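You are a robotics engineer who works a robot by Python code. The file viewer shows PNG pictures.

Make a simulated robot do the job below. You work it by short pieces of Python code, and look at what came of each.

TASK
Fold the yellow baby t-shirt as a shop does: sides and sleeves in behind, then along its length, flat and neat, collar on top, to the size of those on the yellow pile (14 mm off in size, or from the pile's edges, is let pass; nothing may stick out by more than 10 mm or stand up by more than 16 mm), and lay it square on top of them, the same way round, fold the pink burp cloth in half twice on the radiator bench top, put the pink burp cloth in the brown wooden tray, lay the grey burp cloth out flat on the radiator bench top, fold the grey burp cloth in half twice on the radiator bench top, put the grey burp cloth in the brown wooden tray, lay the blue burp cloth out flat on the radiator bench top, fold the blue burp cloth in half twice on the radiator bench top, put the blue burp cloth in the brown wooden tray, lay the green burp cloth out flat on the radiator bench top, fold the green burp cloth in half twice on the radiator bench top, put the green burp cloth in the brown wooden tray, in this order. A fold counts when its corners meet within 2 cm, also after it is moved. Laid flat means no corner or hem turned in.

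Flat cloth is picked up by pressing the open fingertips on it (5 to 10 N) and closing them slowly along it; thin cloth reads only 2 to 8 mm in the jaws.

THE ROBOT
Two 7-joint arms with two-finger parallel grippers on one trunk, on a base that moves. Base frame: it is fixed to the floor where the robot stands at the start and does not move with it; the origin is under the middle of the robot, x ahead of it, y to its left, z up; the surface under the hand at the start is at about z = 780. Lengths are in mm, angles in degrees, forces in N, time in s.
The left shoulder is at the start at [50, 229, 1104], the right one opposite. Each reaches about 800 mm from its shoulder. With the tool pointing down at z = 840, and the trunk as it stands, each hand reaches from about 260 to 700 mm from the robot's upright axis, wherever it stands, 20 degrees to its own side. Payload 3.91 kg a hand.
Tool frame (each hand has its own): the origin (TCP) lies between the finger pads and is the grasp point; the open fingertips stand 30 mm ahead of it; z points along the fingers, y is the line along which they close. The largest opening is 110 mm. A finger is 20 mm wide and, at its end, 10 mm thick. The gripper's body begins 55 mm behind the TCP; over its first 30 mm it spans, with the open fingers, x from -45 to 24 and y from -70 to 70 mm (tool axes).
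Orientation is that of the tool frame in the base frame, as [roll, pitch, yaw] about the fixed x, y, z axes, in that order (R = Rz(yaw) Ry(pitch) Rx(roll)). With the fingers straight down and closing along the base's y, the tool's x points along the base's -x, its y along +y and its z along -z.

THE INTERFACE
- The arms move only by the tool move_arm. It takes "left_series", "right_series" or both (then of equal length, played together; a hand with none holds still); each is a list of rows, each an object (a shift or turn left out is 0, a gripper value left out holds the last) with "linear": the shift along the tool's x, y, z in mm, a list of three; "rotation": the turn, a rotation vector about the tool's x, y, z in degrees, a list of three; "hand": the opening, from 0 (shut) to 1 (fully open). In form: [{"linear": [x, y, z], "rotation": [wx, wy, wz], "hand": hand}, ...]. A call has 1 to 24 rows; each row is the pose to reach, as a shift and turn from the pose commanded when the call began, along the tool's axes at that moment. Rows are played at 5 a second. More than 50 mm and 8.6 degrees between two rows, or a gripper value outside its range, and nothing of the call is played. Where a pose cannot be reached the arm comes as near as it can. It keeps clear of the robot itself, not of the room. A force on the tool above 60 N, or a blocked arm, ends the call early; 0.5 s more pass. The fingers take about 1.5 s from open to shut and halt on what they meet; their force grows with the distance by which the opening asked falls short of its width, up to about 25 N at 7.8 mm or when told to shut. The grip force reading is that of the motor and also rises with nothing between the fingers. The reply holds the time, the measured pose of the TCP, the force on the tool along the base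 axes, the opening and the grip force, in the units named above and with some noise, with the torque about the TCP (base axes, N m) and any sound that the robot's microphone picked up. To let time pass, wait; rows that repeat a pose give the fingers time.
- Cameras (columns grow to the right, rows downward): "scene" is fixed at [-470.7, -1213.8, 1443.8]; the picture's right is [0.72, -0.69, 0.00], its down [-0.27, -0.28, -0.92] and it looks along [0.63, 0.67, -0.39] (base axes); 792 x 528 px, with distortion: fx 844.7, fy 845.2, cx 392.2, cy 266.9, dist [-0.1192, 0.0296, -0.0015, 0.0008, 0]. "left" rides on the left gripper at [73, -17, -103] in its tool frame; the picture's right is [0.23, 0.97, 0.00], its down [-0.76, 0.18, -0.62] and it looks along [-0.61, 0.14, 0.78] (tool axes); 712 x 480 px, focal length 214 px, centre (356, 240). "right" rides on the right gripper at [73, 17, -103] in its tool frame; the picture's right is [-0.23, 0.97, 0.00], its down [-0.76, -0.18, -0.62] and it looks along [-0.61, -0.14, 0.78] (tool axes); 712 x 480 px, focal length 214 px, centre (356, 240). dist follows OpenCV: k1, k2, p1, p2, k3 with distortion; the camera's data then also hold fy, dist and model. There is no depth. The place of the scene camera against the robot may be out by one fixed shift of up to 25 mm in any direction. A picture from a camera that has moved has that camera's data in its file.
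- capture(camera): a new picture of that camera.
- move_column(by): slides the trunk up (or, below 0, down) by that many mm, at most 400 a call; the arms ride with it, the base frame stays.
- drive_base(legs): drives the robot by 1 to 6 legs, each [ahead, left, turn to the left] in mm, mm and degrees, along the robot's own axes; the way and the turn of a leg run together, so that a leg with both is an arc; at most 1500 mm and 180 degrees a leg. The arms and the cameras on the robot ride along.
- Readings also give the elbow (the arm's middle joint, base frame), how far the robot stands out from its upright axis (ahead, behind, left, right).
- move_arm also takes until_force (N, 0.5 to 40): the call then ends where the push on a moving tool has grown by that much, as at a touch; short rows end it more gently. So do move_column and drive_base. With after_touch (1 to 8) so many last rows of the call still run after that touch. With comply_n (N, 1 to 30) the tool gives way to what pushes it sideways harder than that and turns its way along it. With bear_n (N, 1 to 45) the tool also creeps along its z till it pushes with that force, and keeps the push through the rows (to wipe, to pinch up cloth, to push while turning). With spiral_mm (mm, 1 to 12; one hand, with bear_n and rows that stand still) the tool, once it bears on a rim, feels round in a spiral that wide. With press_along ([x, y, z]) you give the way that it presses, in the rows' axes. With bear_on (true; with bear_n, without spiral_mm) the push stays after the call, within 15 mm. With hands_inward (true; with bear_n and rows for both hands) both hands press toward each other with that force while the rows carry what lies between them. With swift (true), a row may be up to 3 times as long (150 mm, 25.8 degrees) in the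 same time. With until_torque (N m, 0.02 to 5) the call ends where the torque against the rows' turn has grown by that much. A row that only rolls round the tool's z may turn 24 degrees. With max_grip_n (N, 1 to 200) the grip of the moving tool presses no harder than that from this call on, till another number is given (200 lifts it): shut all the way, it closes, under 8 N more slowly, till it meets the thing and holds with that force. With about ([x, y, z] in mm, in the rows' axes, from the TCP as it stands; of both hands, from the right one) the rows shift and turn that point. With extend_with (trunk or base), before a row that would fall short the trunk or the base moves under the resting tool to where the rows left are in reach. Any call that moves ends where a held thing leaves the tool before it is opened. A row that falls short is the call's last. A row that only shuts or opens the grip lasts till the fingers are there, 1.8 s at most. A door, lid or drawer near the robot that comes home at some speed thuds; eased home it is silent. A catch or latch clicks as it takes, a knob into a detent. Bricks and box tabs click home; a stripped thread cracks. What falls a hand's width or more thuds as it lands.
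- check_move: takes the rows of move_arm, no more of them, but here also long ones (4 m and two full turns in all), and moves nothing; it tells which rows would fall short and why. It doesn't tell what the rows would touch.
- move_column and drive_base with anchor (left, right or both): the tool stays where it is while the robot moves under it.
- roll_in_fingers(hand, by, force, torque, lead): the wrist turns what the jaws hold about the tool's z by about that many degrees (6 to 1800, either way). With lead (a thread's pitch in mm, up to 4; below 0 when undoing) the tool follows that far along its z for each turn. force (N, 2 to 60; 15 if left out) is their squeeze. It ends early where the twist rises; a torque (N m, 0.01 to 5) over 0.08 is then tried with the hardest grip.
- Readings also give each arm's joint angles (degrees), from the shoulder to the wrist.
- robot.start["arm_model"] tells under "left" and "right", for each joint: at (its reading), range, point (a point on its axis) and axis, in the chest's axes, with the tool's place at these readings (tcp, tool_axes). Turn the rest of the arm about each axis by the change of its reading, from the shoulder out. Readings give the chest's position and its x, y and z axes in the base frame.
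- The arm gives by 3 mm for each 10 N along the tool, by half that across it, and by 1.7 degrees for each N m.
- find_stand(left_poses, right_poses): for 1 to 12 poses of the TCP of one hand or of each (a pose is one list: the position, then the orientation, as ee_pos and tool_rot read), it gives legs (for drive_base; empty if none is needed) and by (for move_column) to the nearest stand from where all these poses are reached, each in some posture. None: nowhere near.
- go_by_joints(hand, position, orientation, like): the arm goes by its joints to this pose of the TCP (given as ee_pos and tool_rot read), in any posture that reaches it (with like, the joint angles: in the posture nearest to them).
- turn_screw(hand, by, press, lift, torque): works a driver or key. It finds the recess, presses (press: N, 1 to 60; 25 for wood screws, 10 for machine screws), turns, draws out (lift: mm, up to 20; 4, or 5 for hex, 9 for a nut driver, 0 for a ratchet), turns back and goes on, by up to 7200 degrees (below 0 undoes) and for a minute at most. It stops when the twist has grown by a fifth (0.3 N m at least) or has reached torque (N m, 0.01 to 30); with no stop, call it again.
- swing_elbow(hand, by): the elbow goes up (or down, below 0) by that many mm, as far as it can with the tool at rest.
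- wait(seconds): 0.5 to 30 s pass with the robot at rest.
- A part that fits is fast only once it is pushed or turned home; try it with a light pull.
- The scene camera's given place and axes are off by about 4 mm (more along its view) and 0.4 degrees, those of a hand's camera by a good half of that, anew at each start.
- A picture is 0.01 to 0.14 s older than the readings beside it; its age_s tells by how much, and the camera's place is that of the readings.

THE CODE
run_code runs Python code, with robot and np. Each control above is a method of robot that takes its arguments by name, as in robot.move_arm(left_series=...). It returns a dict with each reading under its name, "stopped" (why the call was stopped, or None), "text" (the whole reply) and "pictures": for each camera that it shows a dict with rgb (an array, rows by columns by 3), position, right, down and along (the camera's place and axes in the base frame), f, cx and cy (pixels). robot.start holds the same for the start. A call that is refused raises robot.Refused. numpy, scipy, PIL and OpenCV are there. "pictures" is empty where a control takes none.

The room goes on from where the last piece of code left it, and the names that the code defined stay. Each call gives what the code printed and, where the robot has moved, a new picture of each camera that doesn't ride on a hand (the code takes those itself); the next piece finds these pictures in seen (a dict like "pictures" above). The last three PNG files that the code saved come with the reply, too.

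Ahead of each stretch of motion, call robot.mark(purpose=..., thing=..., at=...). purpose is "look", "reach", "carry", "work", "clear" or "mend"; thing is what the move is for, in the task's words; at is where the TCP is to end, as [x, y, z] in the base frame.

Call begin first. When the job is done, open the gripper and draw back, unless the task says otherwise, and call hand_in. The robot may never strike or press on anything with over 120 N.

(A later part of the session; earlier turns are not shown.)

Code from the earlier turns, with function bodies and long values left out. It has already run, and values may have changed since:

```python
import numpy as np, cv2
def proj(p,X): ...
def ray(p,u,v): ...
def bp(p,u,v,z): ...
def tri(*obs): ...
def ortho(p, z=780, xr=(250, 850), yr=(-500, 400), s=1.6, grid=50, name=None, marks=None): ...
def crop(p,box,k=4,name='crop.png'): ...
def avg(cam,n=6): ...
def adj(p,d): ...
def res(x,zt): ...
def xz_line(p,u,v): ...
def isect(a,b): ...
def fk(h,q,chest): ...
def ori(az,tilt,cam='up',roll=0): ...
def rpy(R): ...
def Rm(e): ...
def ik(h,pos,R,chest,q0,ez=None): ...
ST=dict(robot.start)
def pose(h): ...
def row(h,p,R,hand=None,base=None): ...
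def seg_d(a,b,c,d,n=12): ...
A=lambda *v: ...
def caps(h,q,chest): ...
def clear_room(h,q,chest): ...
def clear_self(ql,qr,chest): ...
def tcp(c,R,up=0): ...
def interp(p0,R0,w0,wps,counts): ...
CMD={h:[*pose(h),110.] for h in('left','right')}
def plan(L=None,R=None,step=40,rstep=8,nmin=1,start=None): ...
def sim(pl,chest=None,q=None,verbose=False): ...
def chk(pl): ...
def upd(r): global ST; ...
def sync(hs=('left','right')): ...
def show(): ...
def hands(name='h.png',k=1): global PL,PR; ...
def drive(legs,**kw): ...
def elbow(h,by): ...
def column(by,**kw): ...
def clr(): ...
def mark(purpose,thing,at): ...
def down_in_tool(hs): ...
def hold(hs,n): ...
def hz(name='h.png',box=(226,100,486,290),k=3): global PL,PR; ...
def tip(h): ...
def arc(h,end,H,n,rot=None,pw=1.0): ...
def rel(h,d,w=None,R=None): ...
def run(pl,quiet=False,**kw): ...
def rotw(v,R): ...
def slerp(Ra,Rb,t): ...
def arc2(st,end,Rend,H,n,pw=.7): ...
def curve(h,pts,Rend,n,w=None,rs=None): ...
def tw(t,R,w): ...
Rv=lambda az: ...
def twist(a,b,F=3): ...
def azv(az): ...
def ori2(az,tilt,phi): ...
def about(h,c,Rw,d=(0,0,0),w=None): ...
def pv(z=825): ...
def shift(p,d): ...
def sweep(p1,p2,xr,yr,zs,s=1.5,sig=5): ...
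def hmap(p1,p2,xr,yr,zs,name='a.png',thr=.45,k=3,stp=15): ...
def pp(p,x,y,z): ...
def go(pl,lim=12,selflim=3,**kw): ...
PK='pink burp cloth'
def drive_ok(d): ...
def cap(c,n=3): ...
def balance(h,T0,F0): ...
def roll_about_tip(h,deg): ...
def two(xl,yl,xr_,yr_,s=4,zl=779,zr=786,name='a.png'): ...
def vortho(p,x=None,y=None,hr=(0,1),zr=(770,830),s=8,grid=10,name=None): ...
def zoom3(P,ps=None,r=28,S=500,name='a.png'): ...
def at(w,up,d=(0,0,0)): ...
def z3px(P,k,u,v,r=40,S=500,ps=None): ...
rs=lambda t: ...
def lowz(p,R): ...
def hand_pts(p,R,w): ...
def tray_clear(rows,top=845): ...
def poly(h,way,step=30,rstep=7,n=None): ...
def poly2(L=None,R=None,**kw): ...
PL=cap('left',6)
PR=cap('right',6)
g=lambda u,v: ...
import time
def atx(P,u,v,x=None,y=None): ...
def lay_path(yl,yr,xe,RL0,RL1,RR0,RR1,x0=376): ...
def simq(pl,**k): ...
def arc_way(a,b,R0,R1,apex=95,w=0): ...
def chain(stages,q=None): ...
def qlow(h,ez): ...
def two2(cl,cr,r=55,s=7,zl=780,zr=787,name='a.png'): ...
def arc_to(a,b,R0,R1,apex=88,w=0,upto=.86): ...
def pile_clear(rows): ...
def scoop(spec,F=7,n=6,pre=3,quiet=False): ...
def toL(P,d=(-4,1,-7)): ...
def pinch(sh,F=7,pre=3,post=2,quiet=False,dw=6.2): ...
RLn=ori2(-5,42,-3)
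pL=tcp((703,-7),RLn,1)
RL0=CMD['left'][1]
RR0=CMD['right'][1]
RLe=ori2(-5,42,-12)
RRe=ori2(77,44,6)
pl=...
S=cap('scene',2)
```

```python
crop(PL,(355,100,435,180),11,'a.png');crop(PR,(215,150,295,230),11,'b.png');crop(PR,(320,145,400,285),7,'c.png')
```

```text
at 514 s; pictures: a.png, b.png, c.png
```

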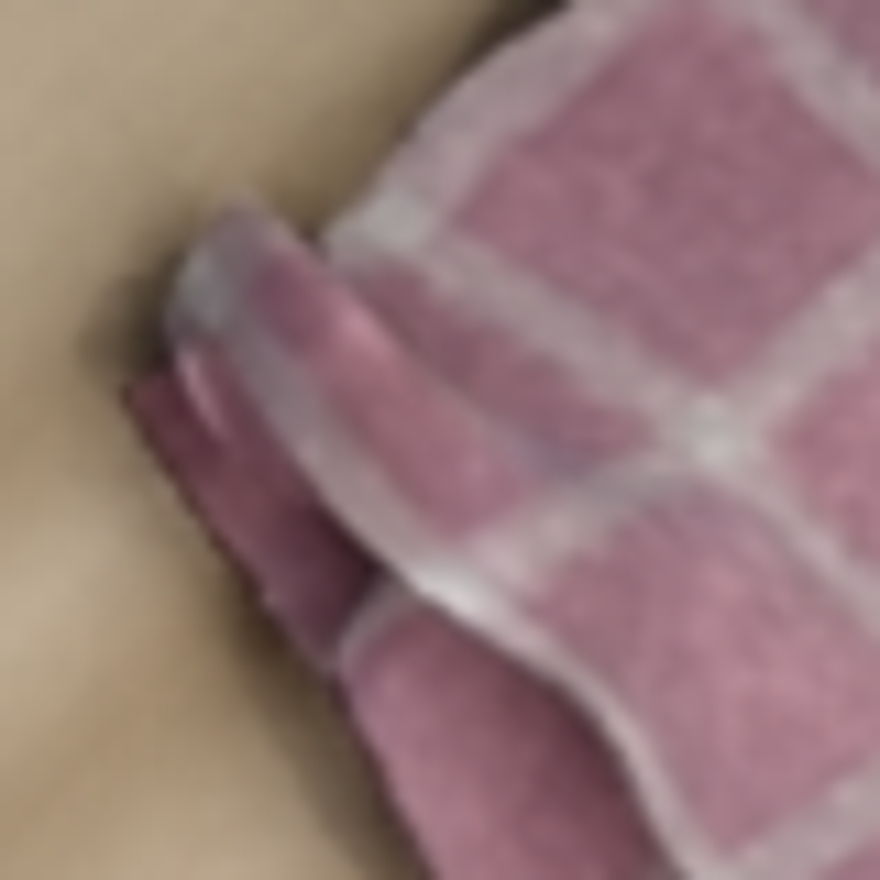

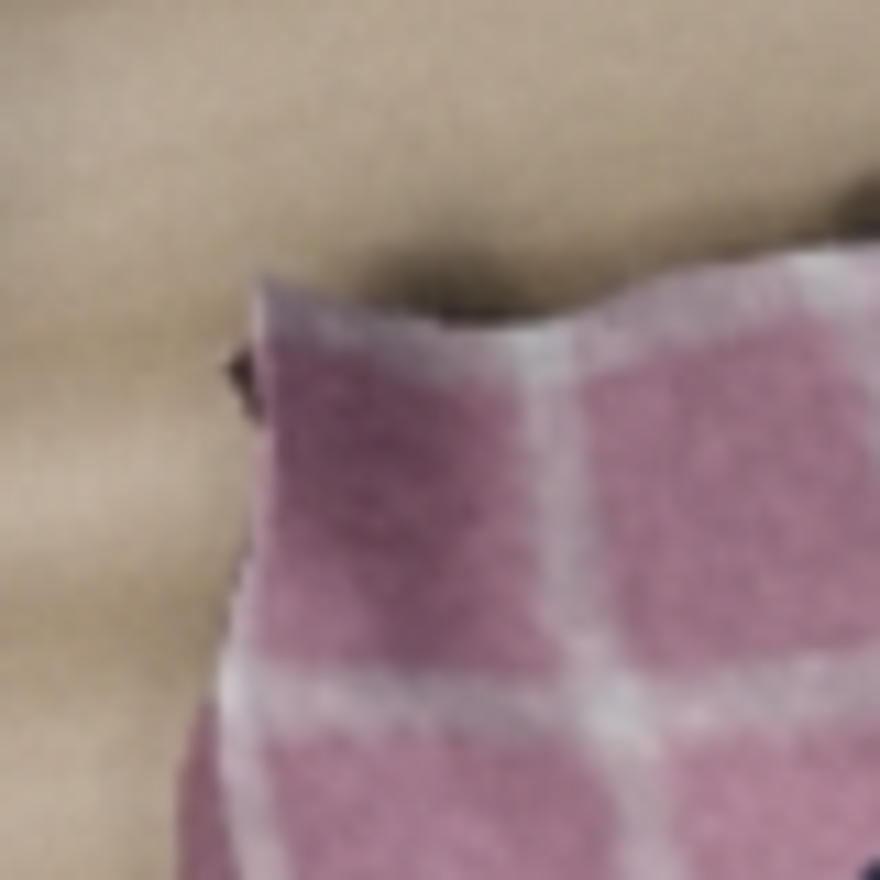

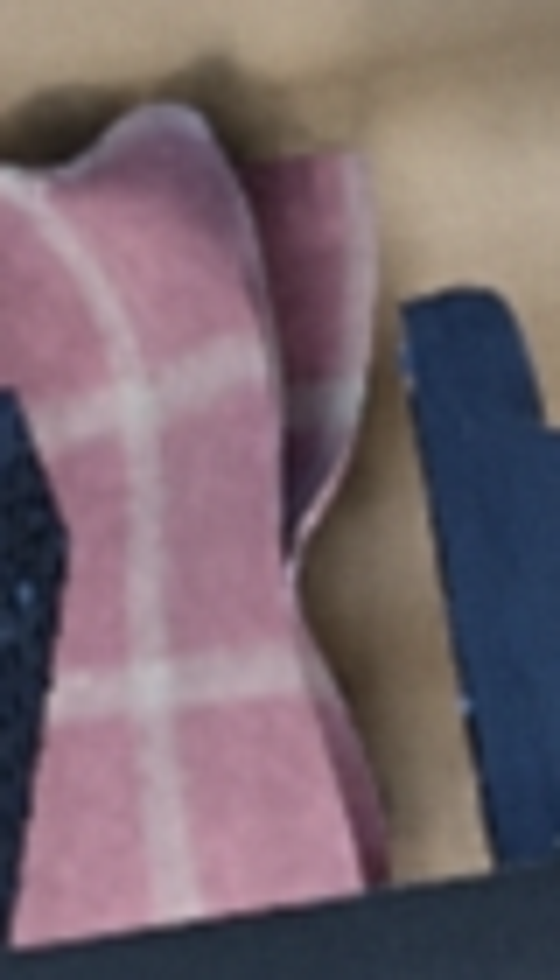

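```python
def tray_way(t0,xe=860,ye=-313,ze=814,zc=992,yl=-85):
    return [(t0+A(2,8,30),ori2(2,43,10),0),((t0[0]+5,t0[1]+45,875),ori2(2,48,-10),0),((t0[0]+20,t0[1]+75,938),ori2(2,55,-32),0),
            ((735,-60,zc-12),ori2(2,60,-38),0),((805,-70,zc),ori2(1,60,-38),0),((xe,yl,zc-2),ori2(0,58,-38),0)],\
           [((xe,-160,zc-8),ori2(0,56,-36),0),((xe,-225,935),ori2(0,50,-25),0),((xe,-280,865),ori2(0,40,-8),0),((xe,ye+6,ze+14),ori2(0,35,3),0),((xe,ye,ze),ori2(0,35,5),0)]
Rp=ori2(2,42,16);p=tcp((641,-134),Rp,15)
w1,w2=tray_way(A(645,-122,793))
o,q=chain([dict(R=[(p+30*Rp[:,2],Rp,38)]),dict(R=w1),dict(R=w2)]);[print(x) for x in o];print(q['right'].round())
print(tray_clear([tw(*w) for w in w2]))
mark('reach',PK,p)
go({'right':poly('right',[(p+30*Rp[:,2]+A(0,-3,20),Rp,38),(p+30*Rp[:,2],Rp,38)],step=14)},quiet=True)
hands();crop(PR,(250,120,450,290),5,'b.png')
```

```text
{'right': (103, 'fore', 'rstrut'), 'righterr': 0.0, 'self': (162, 'fing', 'body')}
{'right': (-22, 'cam', 'towel2'), 'righterr': 0.0, 'self': (34, 'body', 'body')}
{'right': (-24, 'fore', 'bar'), 'righterr': 0.0, 'self': (105, 'cam', 'wrist')}
[  79.   18.  -90.   34. -101.   45.   22.]
(np.float64(12.1), 4, [774.0, -377.0, 852.0])
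{'right': (97, 'fore', 'rstrut'), 'self': (162, 'fing', 'body')}
  reply: ['stops so far: 1']
at 516 s; pictures: scene, h.png, b.png
```

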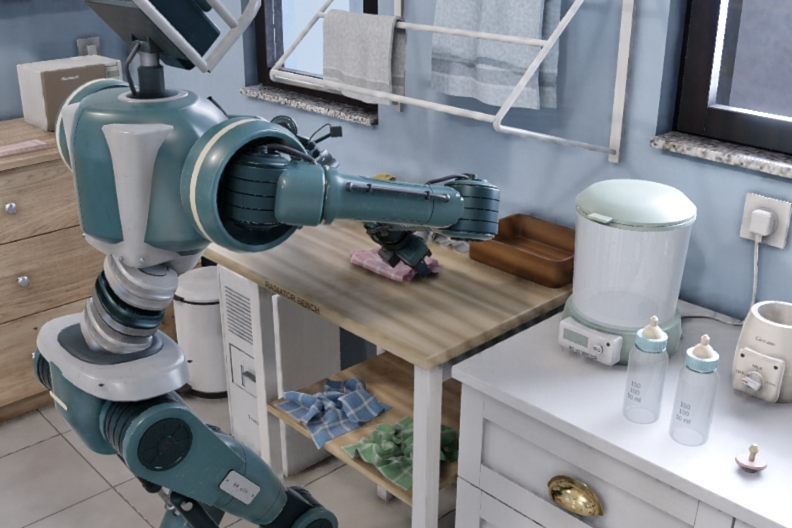

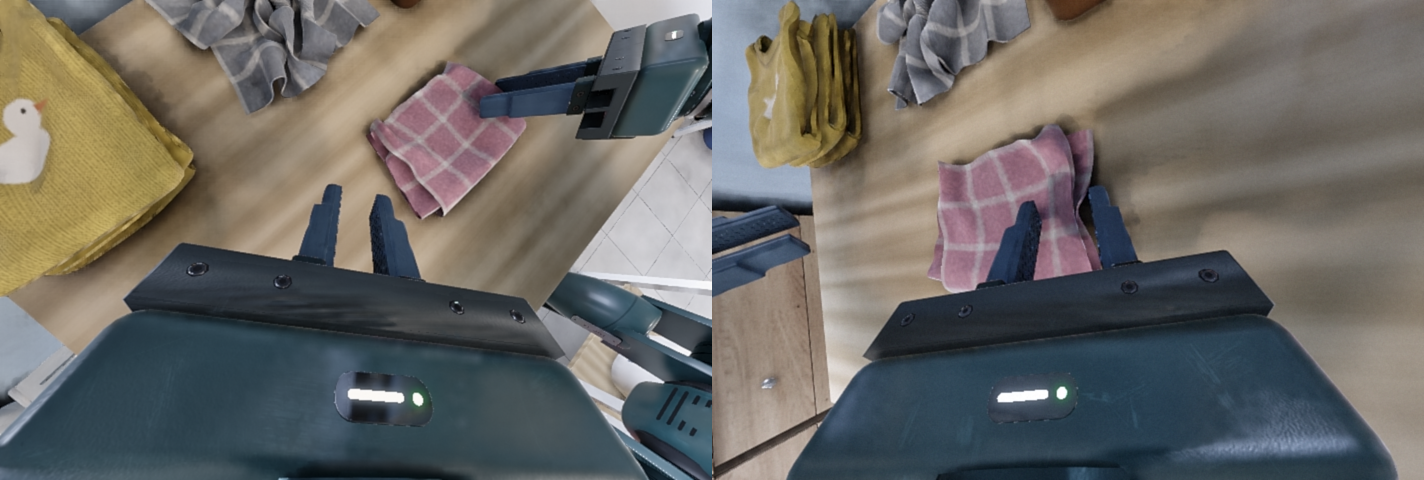

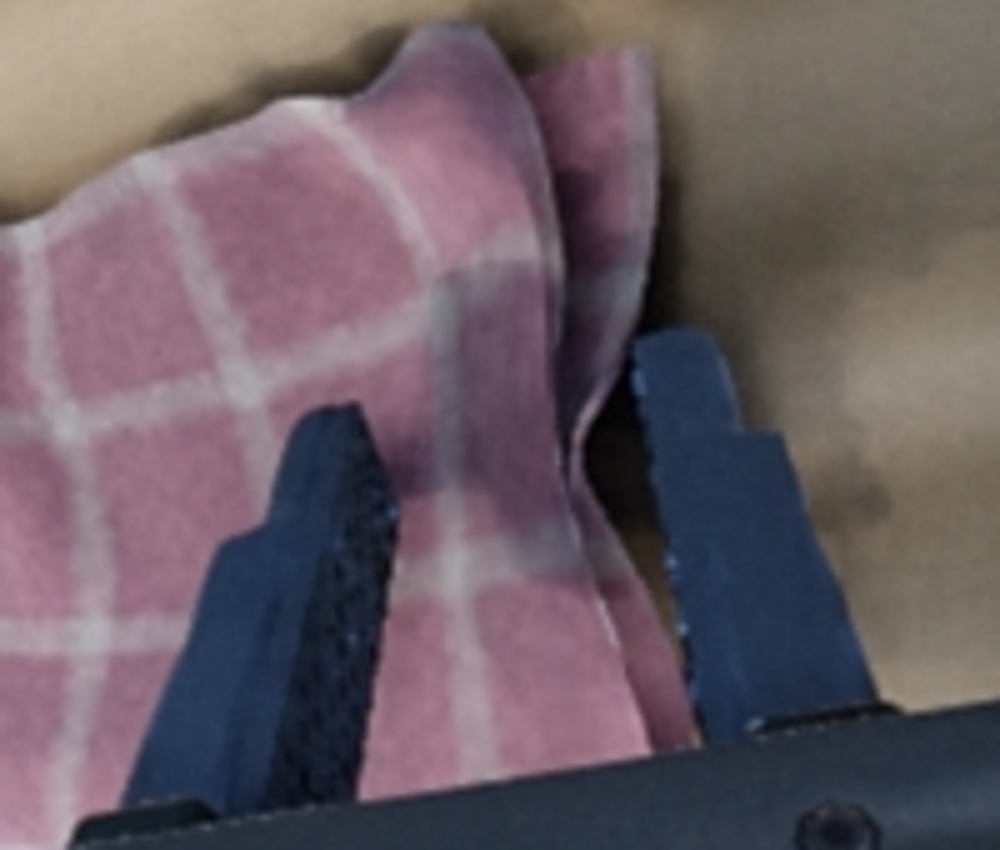

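```python
pinch({'right':12*azv(92)},F=4,pre=2,post=6)
mark('carry',PK,CMD['right'][0]+A(2,8,30))
go({'right':poly('right',[(tip('right')+A(2,8,32),ori2(2,43,10),0)],step=11)},quiet=True)
hands();crop(PR,(250,100,450,290),5,'b.png');S=cap('scene',2);crop(S,(340,200,470,300),8,'s.png');show()
```

```text
reply: ['stops so far: 1']
t 518.5 stopped None base [99.9, -89.9, -0.0] chest [99.2, -89.5, 1108.7]
  left [648.7, 97.4, 881.4] [179.4, -42.2, -54.6] F [-0.1, -0.5, -0.1] w 21.8 g 0.0 elb [335.9, 381.1, 1051.0] q [72, 55, -81, 95, -87, 45, -21] err [ 0.2  1.  -0.9]
  right [627.3, -130.1, 814.5] [-158.8, -40.2, -11.9] F [0.4, -2.2, 3.9] w 6.5 g 3.5 elb [424.1, -449.1, 1043.9] q [78, 28, -105, 103, -152, 56, 103] err [0. 0. 0.]
[(57, 'fore', 'lstrut'), (123, 'elbow', 'rstrut')] (152, 'fing', 'body')
right contact z 788.0
{'right': (96, 'elbow', 'rstrut'), 'self': (135, 'body', 'body')}
  reply: ['stops so far: 1']
t 519.8 stopped None base [99.9, -89.9, -0.0] chest [99.5, -89.5, 1108.7]
  left [648.8, 97.4, 881.4] [179.4, -42.1, -54.6] F [-0.1, -0.5, -0.1] w 21.8 g 0.0 elb [335.9, 381.1, 1051.0] q [72, 55, -81, 95, -87, 45, -21] err [ 0.3  1.  -0.9]
  right [628.1, -120.0, 845.3] [-166.3, -41.9, -7.3] F [0.1, -0.9, -0.1] w 3.2 g 25.1 elb [435.1, -431.0, 1064.0] q [82, 25, -104, 103, -147, 64, 100] err [-0.8 -0.3 -1.4]
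at 520 s; pictures: scene, h.png, b.png, s.png
```

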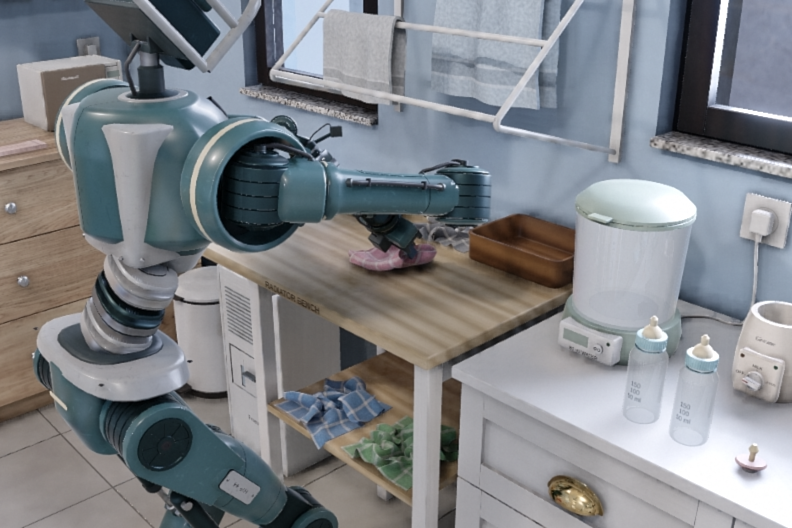

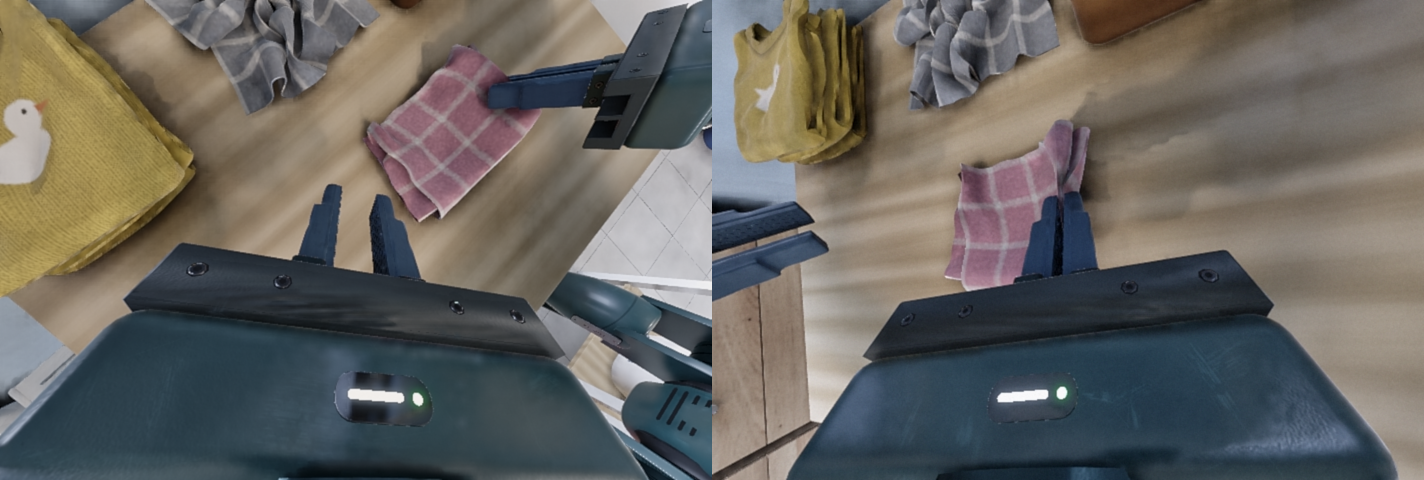

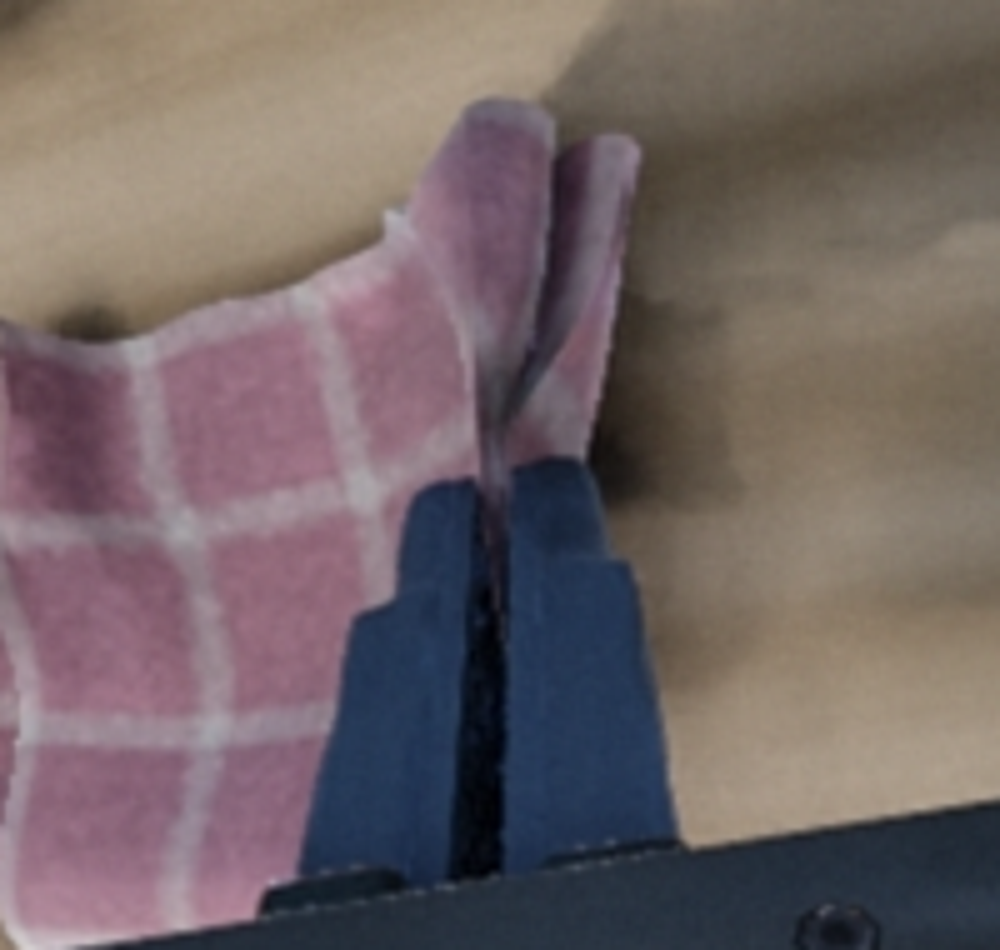

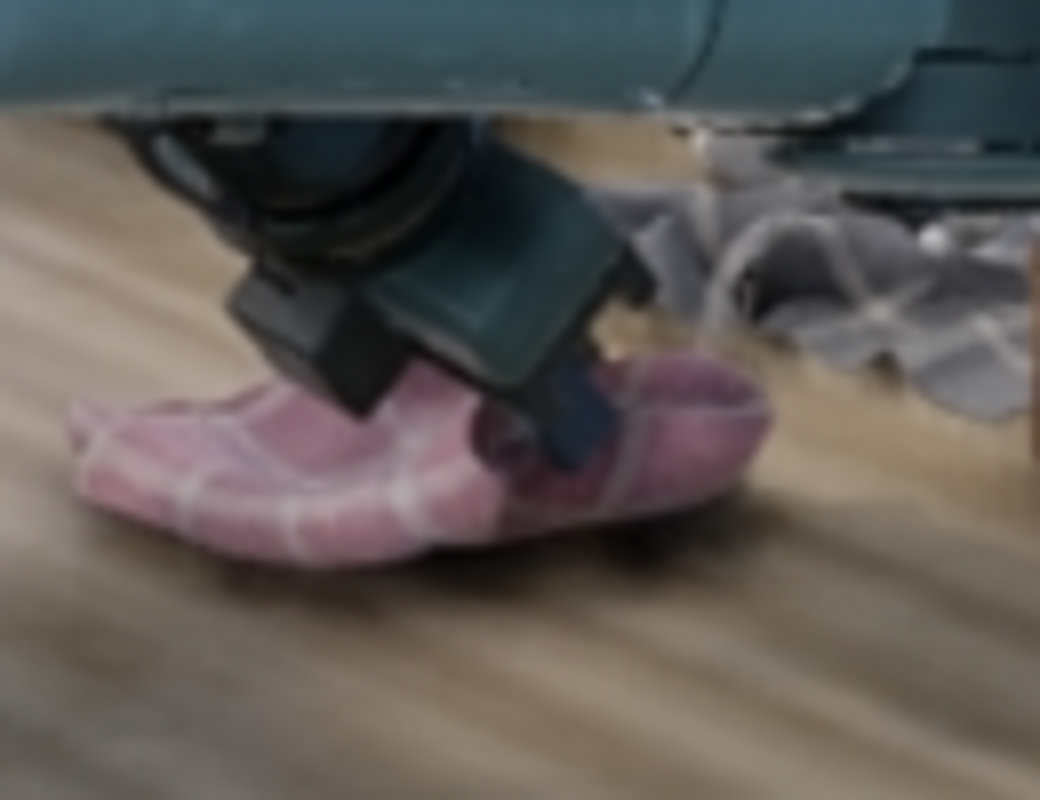

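```python
def tray_way(t0,xe=860,ye=-313,ze=814,zc=988,yl=-100,ro=-28,ti=66):
    return [((t0[0]+4,t0[1]+22,875),ori2(2,50,ro*.3),0),((t0[0]+22,t0[1]+28,935),ori2(2,ti-6,ro*.85),0),
            ((735,-92,zc-10),ori2(2,ti,ro),0),((805,-95,zc),ori2(1,ti,ro),0),((xe,yl,zc-2),ori2(0,ti,ro),0)],\
           [((xe,-165,zc-10),ori2(0,ti-2,ro),0),((xe,-228,930),ori2(0,ti-11,ro*.7),0),((xe,-280,865),ori2(0,42,ro*.25),0),((xe,ye+6,ze+14),ori2(0,35,3),0),((xe,ye,ze),ori2(0,35,5),0)]
for ez in(None,980):
  q0=None if ez is None else {'left':np.array(ST['left_joint angles'],float),'right':qlow('right',ez)[0]}
  for ro,ti in((-28,66),(-20,70),(-35,70),(-28,74)):
    w1,w2=tray_way(tip('right'),ro=ro,ti=ti)
    o,q=chain([dict(R=w1),dict(R=w2)],q=q0);print(ez,ro,ti,o)
```

```text
None -28 66 [{'right': (-7, 'fore', 'bar'), 'righterr': 0.0, 'self': (80, 'body', 'body')}, {'right': (-11, 'fore', 'bar'), 'righterr': 0.0, 'self': (140, 'cam', 'wrist')}]
None -20 70 [{'right': (-1, 'fore', 'bar'), 'righterr': 0.0, 'self': (85, 'body', 'body')}, {'right': (-4, 'fore', 'bar'), 'righterr': 0.0, 'self': (153, 'cam', 'wrist')}]
None -35 70 [{'right': (4, 'fore', 'bar'), 'righterr': 0.0, 'self': (79, 'body', 'body')}, {'right': (-2, 'fore', 'bar'), 'righterr': 0.0, 'self': (134, 'cam', 'wrist')}]
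None -28 74 [{'right': (9, 'fore', 'bar'), 'righterr': 0.0, 'self': (84, 'body', 'body')}, {'right': (4, 'fore', 'bar'), 'righterr': 0.0, 'self': (147, 'cam', 'wrist')}]
980 -28 66 [{'right': (10, 'fore', 'bar'), 'righterr': 0.0, 'self': (80, 'body', 'body')}, {'right': (9, 'fore', 'bar'), 'righterr': 0.0, 'self': (140, 'cam', 'wrist')}]
980 -20 70 [{'right': (12, 'fore', 'bar'), 'righterr': 0.0, 'self': (85, 'body', 'body')}, {'right': (11, 'fore', 'bar'), 'righterr': 0.0, 'self': (153, 'cam', 'wrist')}]
980 -35 70 [{'right': (17, 'fore', 'bar'), 'righterr': 0.0, 'self': (79, 'body', 'body')}, {'right': (15, 'fore', 'bar'), 'righterr': 0.0, 'self': (134, 'cam', 'wrist')}]
980 -28 74 [{'right': (16, 'fore', 'bar'), 'righterr': 0.0, 'self': (84, 'body', 'body')}, {'right': (14, 'fore', 'bar'), 'righterr': 0.0, 'self': (147, 'cam', 'wrist')}]
at 520 s; pictures: none, as the robot has not moved
```

```python
def chain(stages,q=None,dz=0,dx=0):
    save={h:list(CMD[h]) for h in CMD};out=[];ch=np.array(ST['chest position'],float)
    q={h:np.array(ST[h+'_joint angles'],float) for h in CMD} if q is None else dict(q)
    if dz or dx:
        for f in np.linspace(0,1,5)[1:]:
            for h in CMD:q[h]=ik(h,CMD[h][0],CMD[h][1],ch+A(dx*f,0,dz*f),q[h])[0]
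        ch=ch+A(dx,0,dz)
    try:
        for st in stages:
            pl=poly2(**st,step=30);w,q=simq(pl,q=q,chest=ch);out.append({k:(v[:3] if isinstance(v,tuple) else float(v)) for k,v in w.items()})
            for h in pl:CMD[h]=list(pl[h][-1])
    finally:
        for h in save:CMD[h]=save[h]
    return out,q
for dz in(-70,-110):
  for ro,ti in((-28,62),(-28,66),(-38,62)):
    w1,w2=tray_way(tip('right'),ro=ro,ti=ti)
    o,q=chain([dict(R=w1),dict(R=w2)],dz=dz);print(dz,ro,ti,o,q['right'].round())
```

```text
-70 -28 62 [{'right': (-4, 'fore', 'bar'), 'righterr': 0.0, 'self': (76, 'body', 'body')}, {'right': (-2, 'fore', 'bar'), 'righterr': 0.0, 'self': (136, 'cam', 'wrist')}] [  86.   21.  -90.   41. -101.   52.   25.]
-70 -28 66 [{'right': (5, 'fore', 'bar'), 'righterr': 0.0, 'self': (78, 'body', 'body')}, {'right': (5, 'fore', 'bar'), 'righterr': 0.0, 'self': (138, 'cam', 'wrist')}] [  86.   21.  -91.   41. -100.   51.   25.]
-70 -38 62 [{'right': (3, 'fore', 'bar'), 'righterr': 0.0, 'self': (71, 'body', 'body')}, {'right': (2, 'fore', 'bar'), 'righterr': 0.0, 'self': (116, 'cam', 'wrist')}] [  86.   21.  -91.   41. -100.   51.   25.]
-110 -28 62 [{'right': (1, 'fore', 'bar'), 'righterr': 0.0, 'self': (76, 'body', 'body')}, {'right': (5, 'cam', 'towel'), 'righterr': 0.0, 'self': (136, 'cam', 'wrist')}] [  89.   21.  -89.   42. -100.   56.   25.]
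-110 -28 66 [{'right': (11, 'fore', 'bar'), 'righterr': 0.0, 'self': (78, 'body', 'body')}, {'right': (13, 'fore', 'bar'), 'righterr': 0.0, 'self': (138, 'cam', 'wrist')}] [ 90.  22. -90.  42. -99.  55.  25.]
-110 -38 62 [{'right': (4, 'cam', 'towel2'), 'righterr': 0.0, 'self': (71, 'body', 'body')}, {'right': (11, 'cam', 'towel'), 'righterr': 0.0, 'self': (116, 'cam', 'wrist')}] [ 89.  22. -90.  42. -99.  55.  25.]
at 520 s; pictures: none, as the robot has not moved
```

```python
w1,w2=tray_way(tip('right'),ro=-28,ti=67,zc=970,yl=-98)
w2[0]=((860,-165,962),ori2(0,65,-28),0);w2[1]=((860,-228,925),ori2(0,56,-20),0)
mark('carry',PK,w1[-1][0])
elbow('right',-100)
o,q=chain([dict(R=w1),dict(R=w2)]);print(o)
go({'right':poly('right',w1[:2],step=20)},lim=18)
time.sleep(.5);hands();S=cap('scene',2);crop(S,(340,170,530,300),6,'s.png')
```

```text
t 521.0 stopped None base [99.9, -89.9, -0.0] chest [99.3, -89.3, 1108.3]
  left [648.8, 97.5, 881.5] [179.4, -42.1, -54.6] F [0.0, -0.4, 0.2] w 21.8 g 0.1 elb [336.0, 380.9, 1050.1] q [72, 55, -81, 95, -87, 45, -21] err [ 0.3  1.1 -0.8]
  right [628.7, -120.0, 844.7] [-166.4, -41.9, -7.3] F [0.1, -1.0, -0.1] w 3.2 g 25.3 elb [405.0, -433.0, 973.1] q [61, 25, -80, 103, -155, 74, 82] err [-0.2 -0.3 -2. ]
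[{'right': (24, 'fore', 'bar'), 'righterr': 0.0, 'self': (80, 'body', 'body')}, {'right': (20, 'fore', 'bar'), 'righterr': 0.0, 'self': (134, 'cam', 'wrist')}]
{'right': (45, 'cam', 'bar'), 'self': (79, 'body', 'body')}
  reply: ['stops so far: 1']
t 522.7 stopped None base [99.8, -89.9, -0.0] chest [99.4, -89.5, 1109.2]
  left [648.8, 97.3, 881.6] [179.4, -42.2, -54.6] F [-0.1, -0.6, -0.3] w 21.8 g 0.1 elb [335.9, 380.9, 1050.9] q [72, 55, -81, 95, -87, 45, -21] err [ 0.3  0.9 -0.7]
  right [644.9, -81.7, 946.1] [137.4, -52.8, 37.8] F [0.6, -1.2, 0.9] w 3.2 g 24.8 elb [459.1, -339.7, 1103.0] q [90, 8, -104, 98, -154, 94, 80] err [ 0.1  0.6 -2.2]
[(57, 'fore', 'lstrut'), (47, 'cam', 'bar')] (79, 'body', 'body')
at 524 s; pictures: scene, h.png, s.png
```

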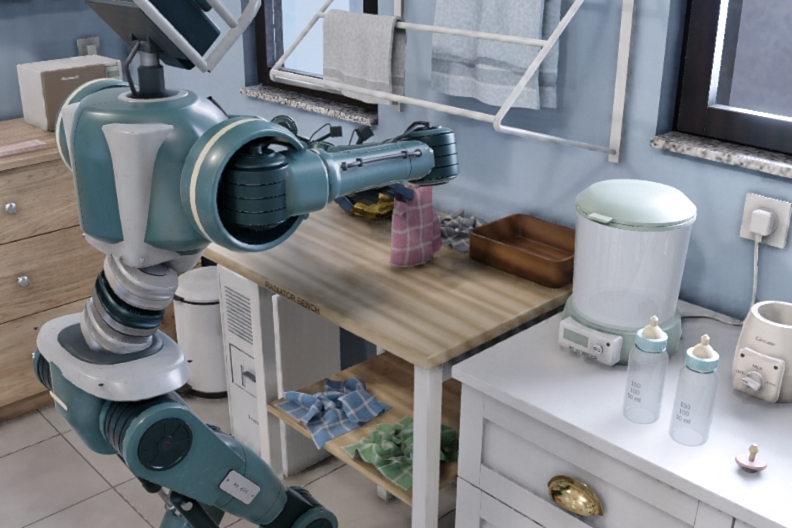

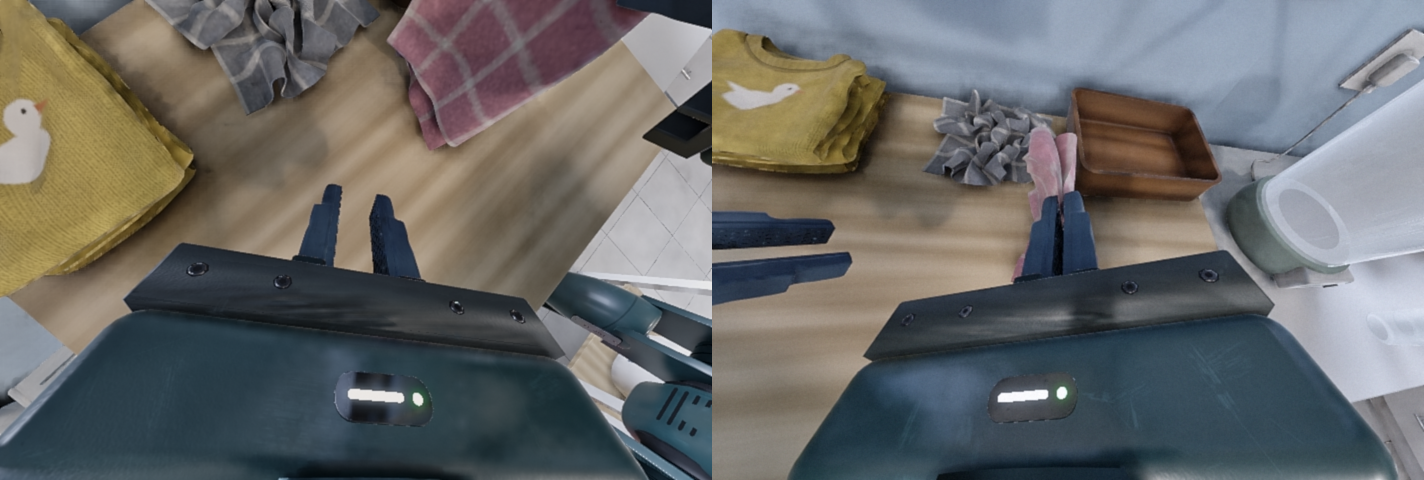

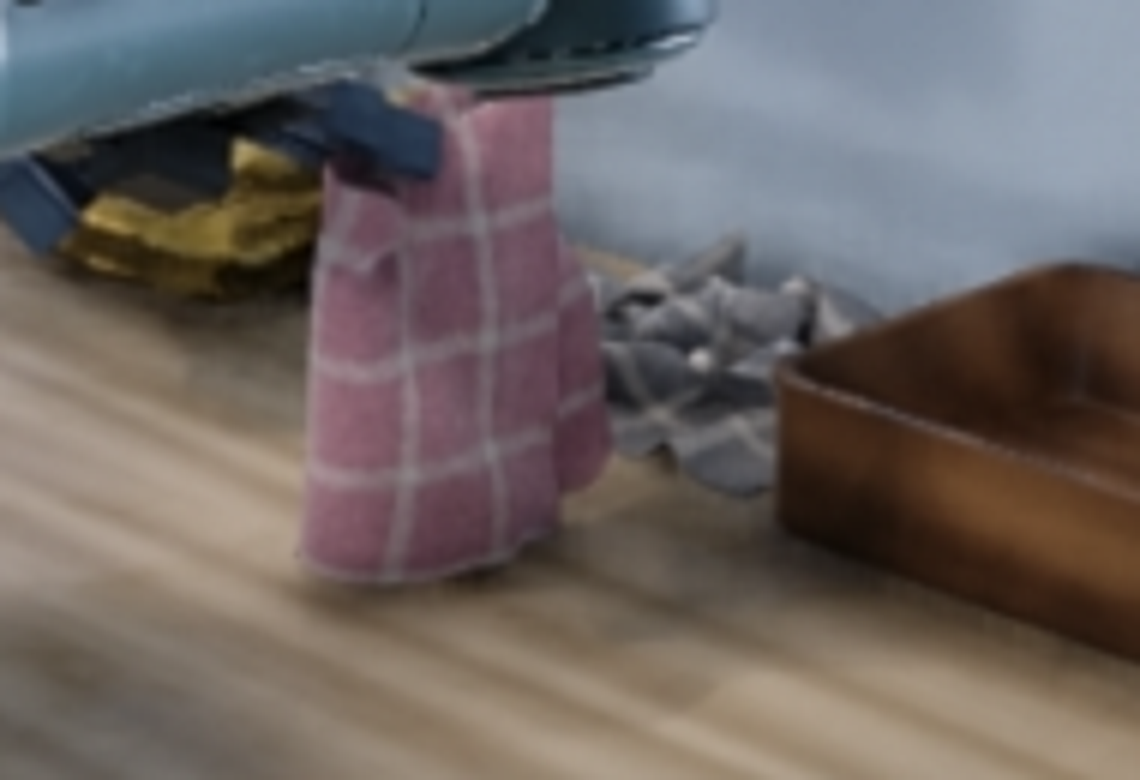

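```python
go({'right':poly('right',[((740,-93,962),ori2(2,65,-26),0)],step=22)},lim=15)
elbow('right',-110);clr()
w1b=[((805,-95,970),ori2(1,66,-28),0),((860,-98,968),ori2(0,63,-28),0)]
w2[0]=((860,-165,958),ori2(0,60,-28),0);w2[1]=((860,-228,920),ori2(0,51,-20),0)
o,q=chain([dict(R=w1b),dict(R=w2)]);print(o)
```

```text
{'right': (42, 'cam', 'bar'), 'self': (82, 'body', 'body')}
  reply: ['stops so far: 1']
t 524.8 stopped None base [99.9, -89.9, -0.0] chest [99.1, -89.4, 1107.6]
  left [648.8, 97.4, 881.4] [179.4, -42.1, -54.6] F [-0.4, -0.2, -0.2] w 21.8 g 0.1 elb [336.1, 381.0, 1049.9] q [72, 55, -81, 95, -87, 45, -21] err [ 0.3  1.  -0.9]
  right [713.1, -88.3, 971.7] [131.5, -54.3, 44.6] F [0.1, -0.9, 0.8] w 3.2 g 24.9 elb [458.9, -336.1, 1127.0] q [95, 7, -107, 86, -153, 81, 76] err [ 0.5  0.1 -1.7]
[(58, 'fore', 'lstrut'), (42, 'fore', 'bar')] (100, 'cam', 'body')
t 525.8 stopped None base [99.9, -89.9, -0.0] chest [99.2, -89.4, 1107.8]
  left [648.8, 97.4, 881.2] [179.4, -42.1, -54.5] F [-0.4, -0.2, -0.3] w 21.8 g 0.0 elb [336.1, 381.0, 1049.9] q [72, 55, -81, 95, -87, 45, -21] err [ 0.3  1.  -1.1]
  right [712.9, -88.7, 971.0] [131.4, -54.2, 44.6] F [0.1, -1.0, 1.0] w 3.2 g 24.9 elb [456.9, -346.0, 1071.2] q [83, 9, -93, 86, -164, 86, 65] err [ 0.3 -0.3 -2.4]
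[(57, 'fore', 'lstrut'), (46, 'wrist', 'bar')] (100, 'body', 'body')
[{'right': (17, 'fore', 'bar'), 'righterr': 0.0, 'self': (98, 'cam', 'body')}, {'right': (16, 'fore', 'bar'), 'righterr': 0.0, 'self': (129, 'cam', 'wrist')}]
at 526 s; pictures: scene
```

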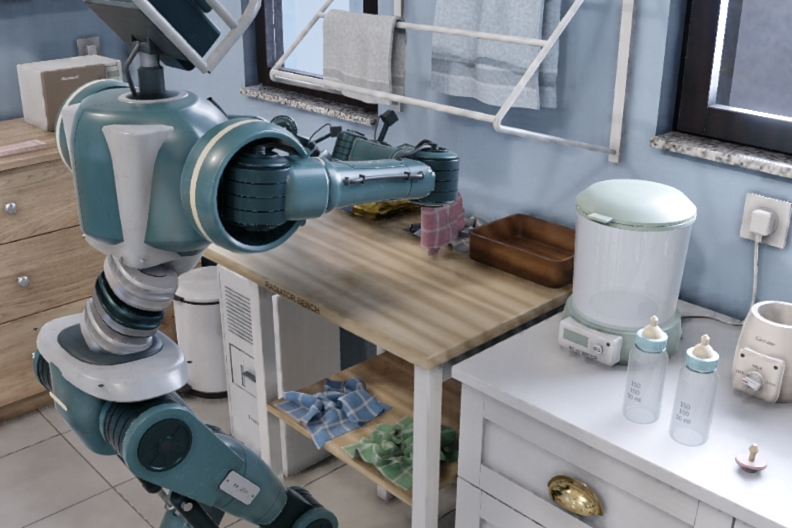

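```python
import inspect
show()
print(clr())
print(w1b,w2)
hands()
```

```text
t 525.8 stopped None base [99.9, -89.9, -0.0] chest [99.2, -89.4, 1107.8]
  left [648.8, 97.4, 881.2] [179.4, -42.1, -54.5] F [-0.4, -0.2, -0.3] w 21.8 g 0.0 elb [336.1, 381.0, 1049.9] q [72, 55, -81, 95, -87, 45, -21] err [ 0.3  1.  -1.1]
  right [712.9, -88.7, 971.0] [131.4, -54.2, 44.6] F [0.1, -1.0, 1.0] w 3.2 g 24.9 elb [456.9, -346.0, 1071.2] q [83, 9, -93, 86, -164, 86, 65] err [ 0.3 -0.3 -2.4]
[(57, 'fore', 'lstrut'), (46, 'wrist', 'bar')] (100, 'body', 'body')
None
[((805, -95, 970), array([[ 0.39918964,  0.01540956,  0.91673888],
       [ 0.43591683, -0.88281312, -0.17497864],
       [ 0.80661276,  0.46947156, -0.35912714]]), 0), ((860, -98, 968), array([[ 0.4539905 ,  0.        ,  0.89100652],
       [ 0.41830223, -0.88294759, -0.21313563],
       [ 0.78671207,  0.46947156, -0.40084982]]), 0)] [((860, -165, 958), array([[ 0.5       ,  0.        ,  0.8660254 ],
       [ 0.4065743 , -0.88294759, -0.23473578],
       [ 0.76465505,  0.46947156, -0.4414738 ]]), 0), ((860, -228, 920), array([[ 0.62932039,  0.        ,  0.77714596],
       [ 0.26579957, -0.93969262, -0.21524025],
       [ 0.73027833,  0.34202014, -0.59136773]]), 0), ((860, -280, 865), array([[ 0.74314483,  0.        ,  0.66913061],
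       [ 0.08154651, -0.99254615, -0.09056657],
       [ 0.66414301,  0.12186934, -0.73760554]]), 0), ((860, -307, 828), array([[ 0.81915204,  0.        ,  0.57357644],
       [-0.03001867, -0.99862953,  0.04287111],
       [ 0.57279037, -0.05233596, -0.81802942]]), 0), ((860, -313, 814), array([[ 0.81915204,  0.        ,  0.57357644],
       [-0.04999048, -0.9961947 ,  0.0713938 ],
       [ 0.5713938 , -0.08715574, -0.81603492]]), 0)]
at 526 s; pictures: h.png
```

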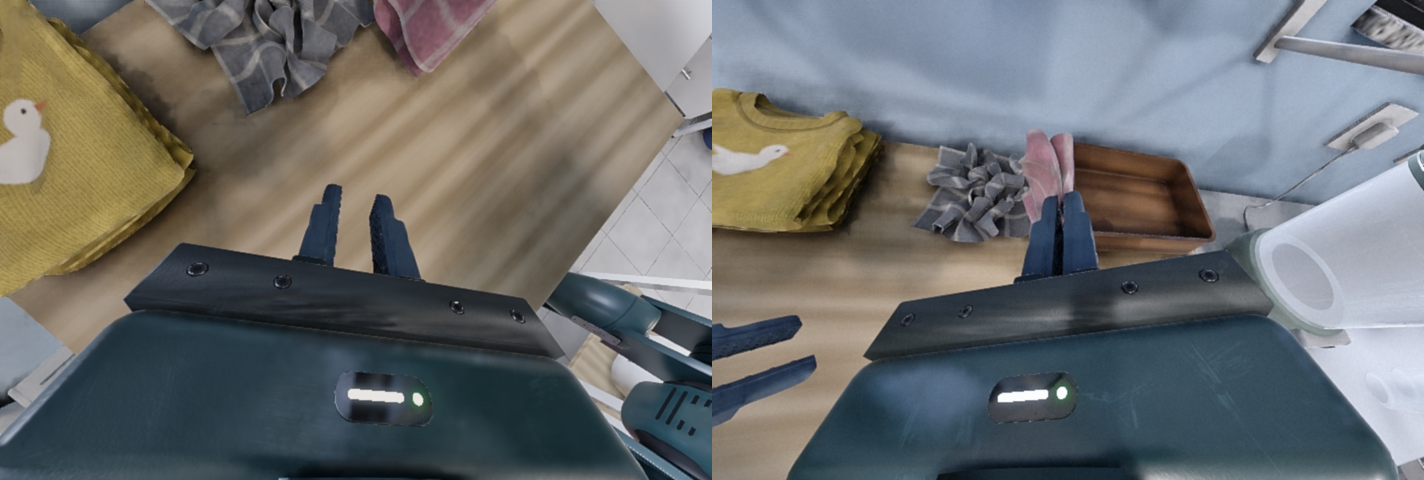

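```python
PS=cap('scene',3)
from PIL import Image
Image.fromarray(PS['rgb'].astype('uint8')).resize((1584,1056),Image.LANCZOS).save('s.png')
```

```text
at 526 s; pictures: s.png
```

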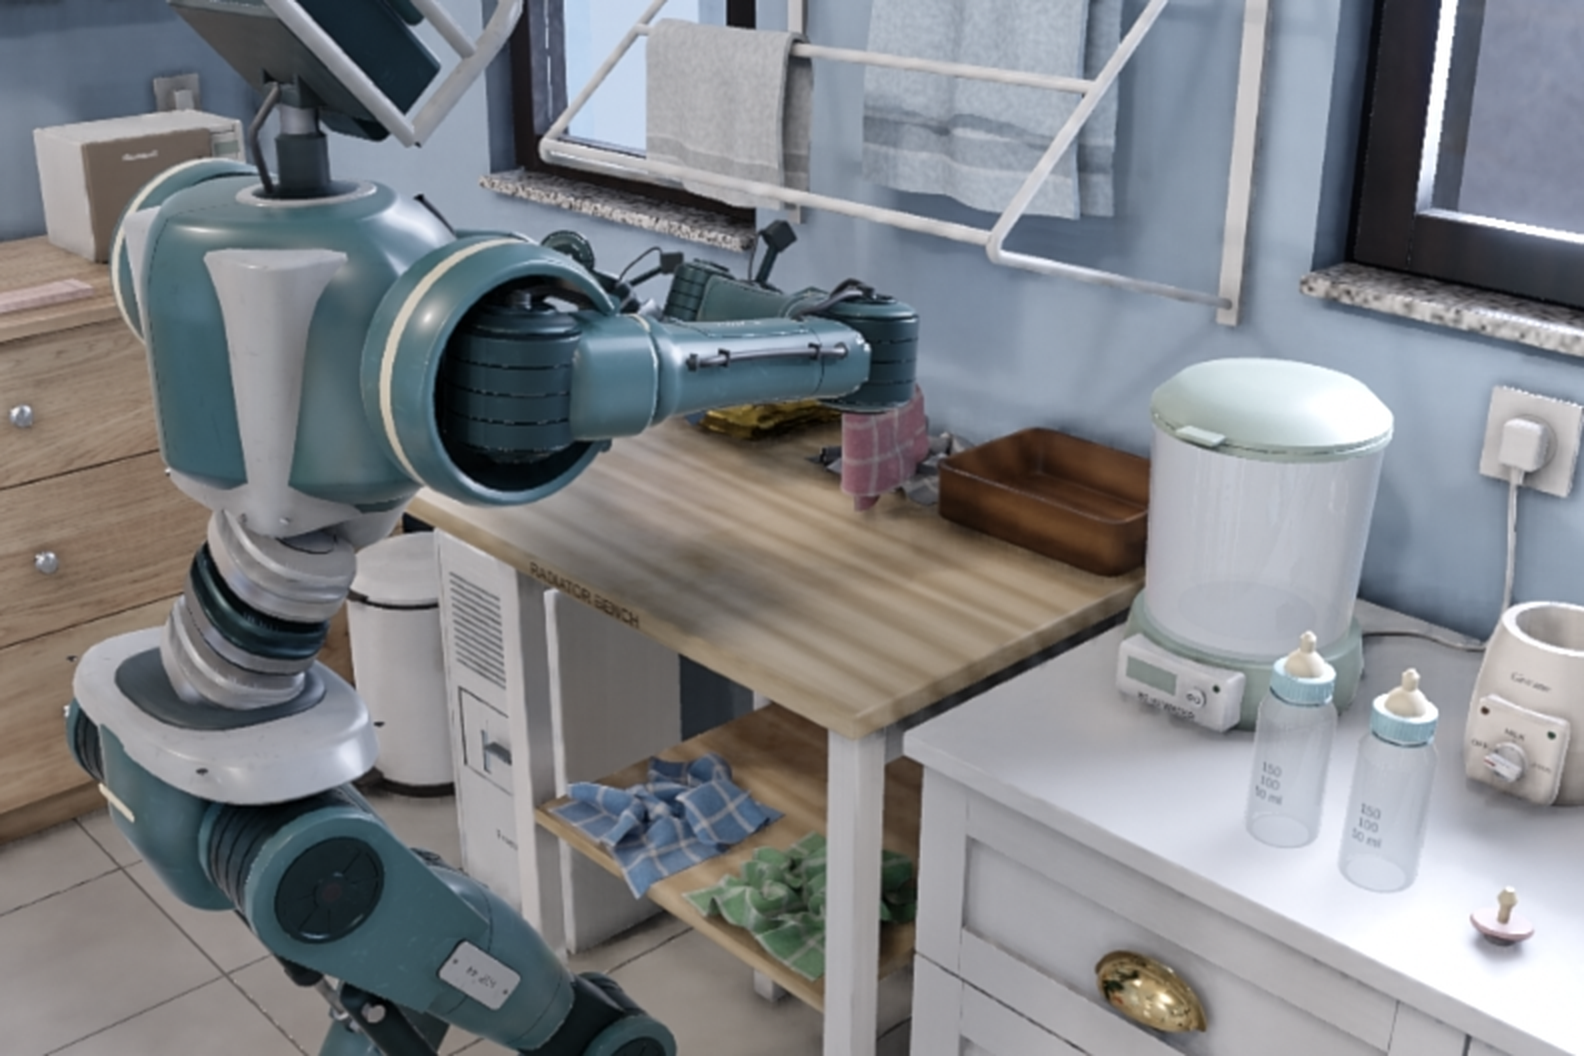

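```python
pl={'right':poly('right',w1b)}
sim(pl,verbose=True);chk(pl)
mark('carry',PK,pl['right'][-1][0])
go(pl)
hands()
```

```text
0 right [  84.    7.  -93.   80. -164.   82.   63.] [ 458. -338. 1075.] (35, 'wrist', 'bar', 0)
4 right [  85.   -6.  -91.   43. -159.   63.   52.] [ 454. -265. 1080.] (17, 'fore', 'bar', 4)
sim 5 rows {'right': (17, 'fore', 'bar', 4), 'righterr': 0, 'self': (98, 'cam', 'body', 0)}
check: every row is in reach
{'right': (17, 'fore', 'bar'), 'self': (98, 'cam', 'body')}
  reply: ['stops so far: 1']
t 527.7 stopped None base [99.8, -90.0, -0.0] chest [99.1, -89.6, 1107.8]
  left [648.8, 97.2, 881.5] [179.4, -42.1, -54.6] F [-0.1, -0.4, 0.0] w 21.8 g 0.2 elb [336.1, 381.0, 1049.9] q [72, 55, -81, 95, -87, 45, -21] err [ 0.3  0.8 -0.8]
  right [834.4, -92.1, 977.4] [130.6, -51.6, 42.5] F [0.1, -1.0, 0.9] w 3.2 g 24.9 elb [454.0, -259.0, 1103.9] q [90, -7, -106, 42, -146, 60, 58] err [0. 0. 0.]
[(57, 'fore', 'lstrut'), (7, 'fore', 'bar')] (102, 'cam', 'wrist')
at 528 s; pictures: scene, h.png
```

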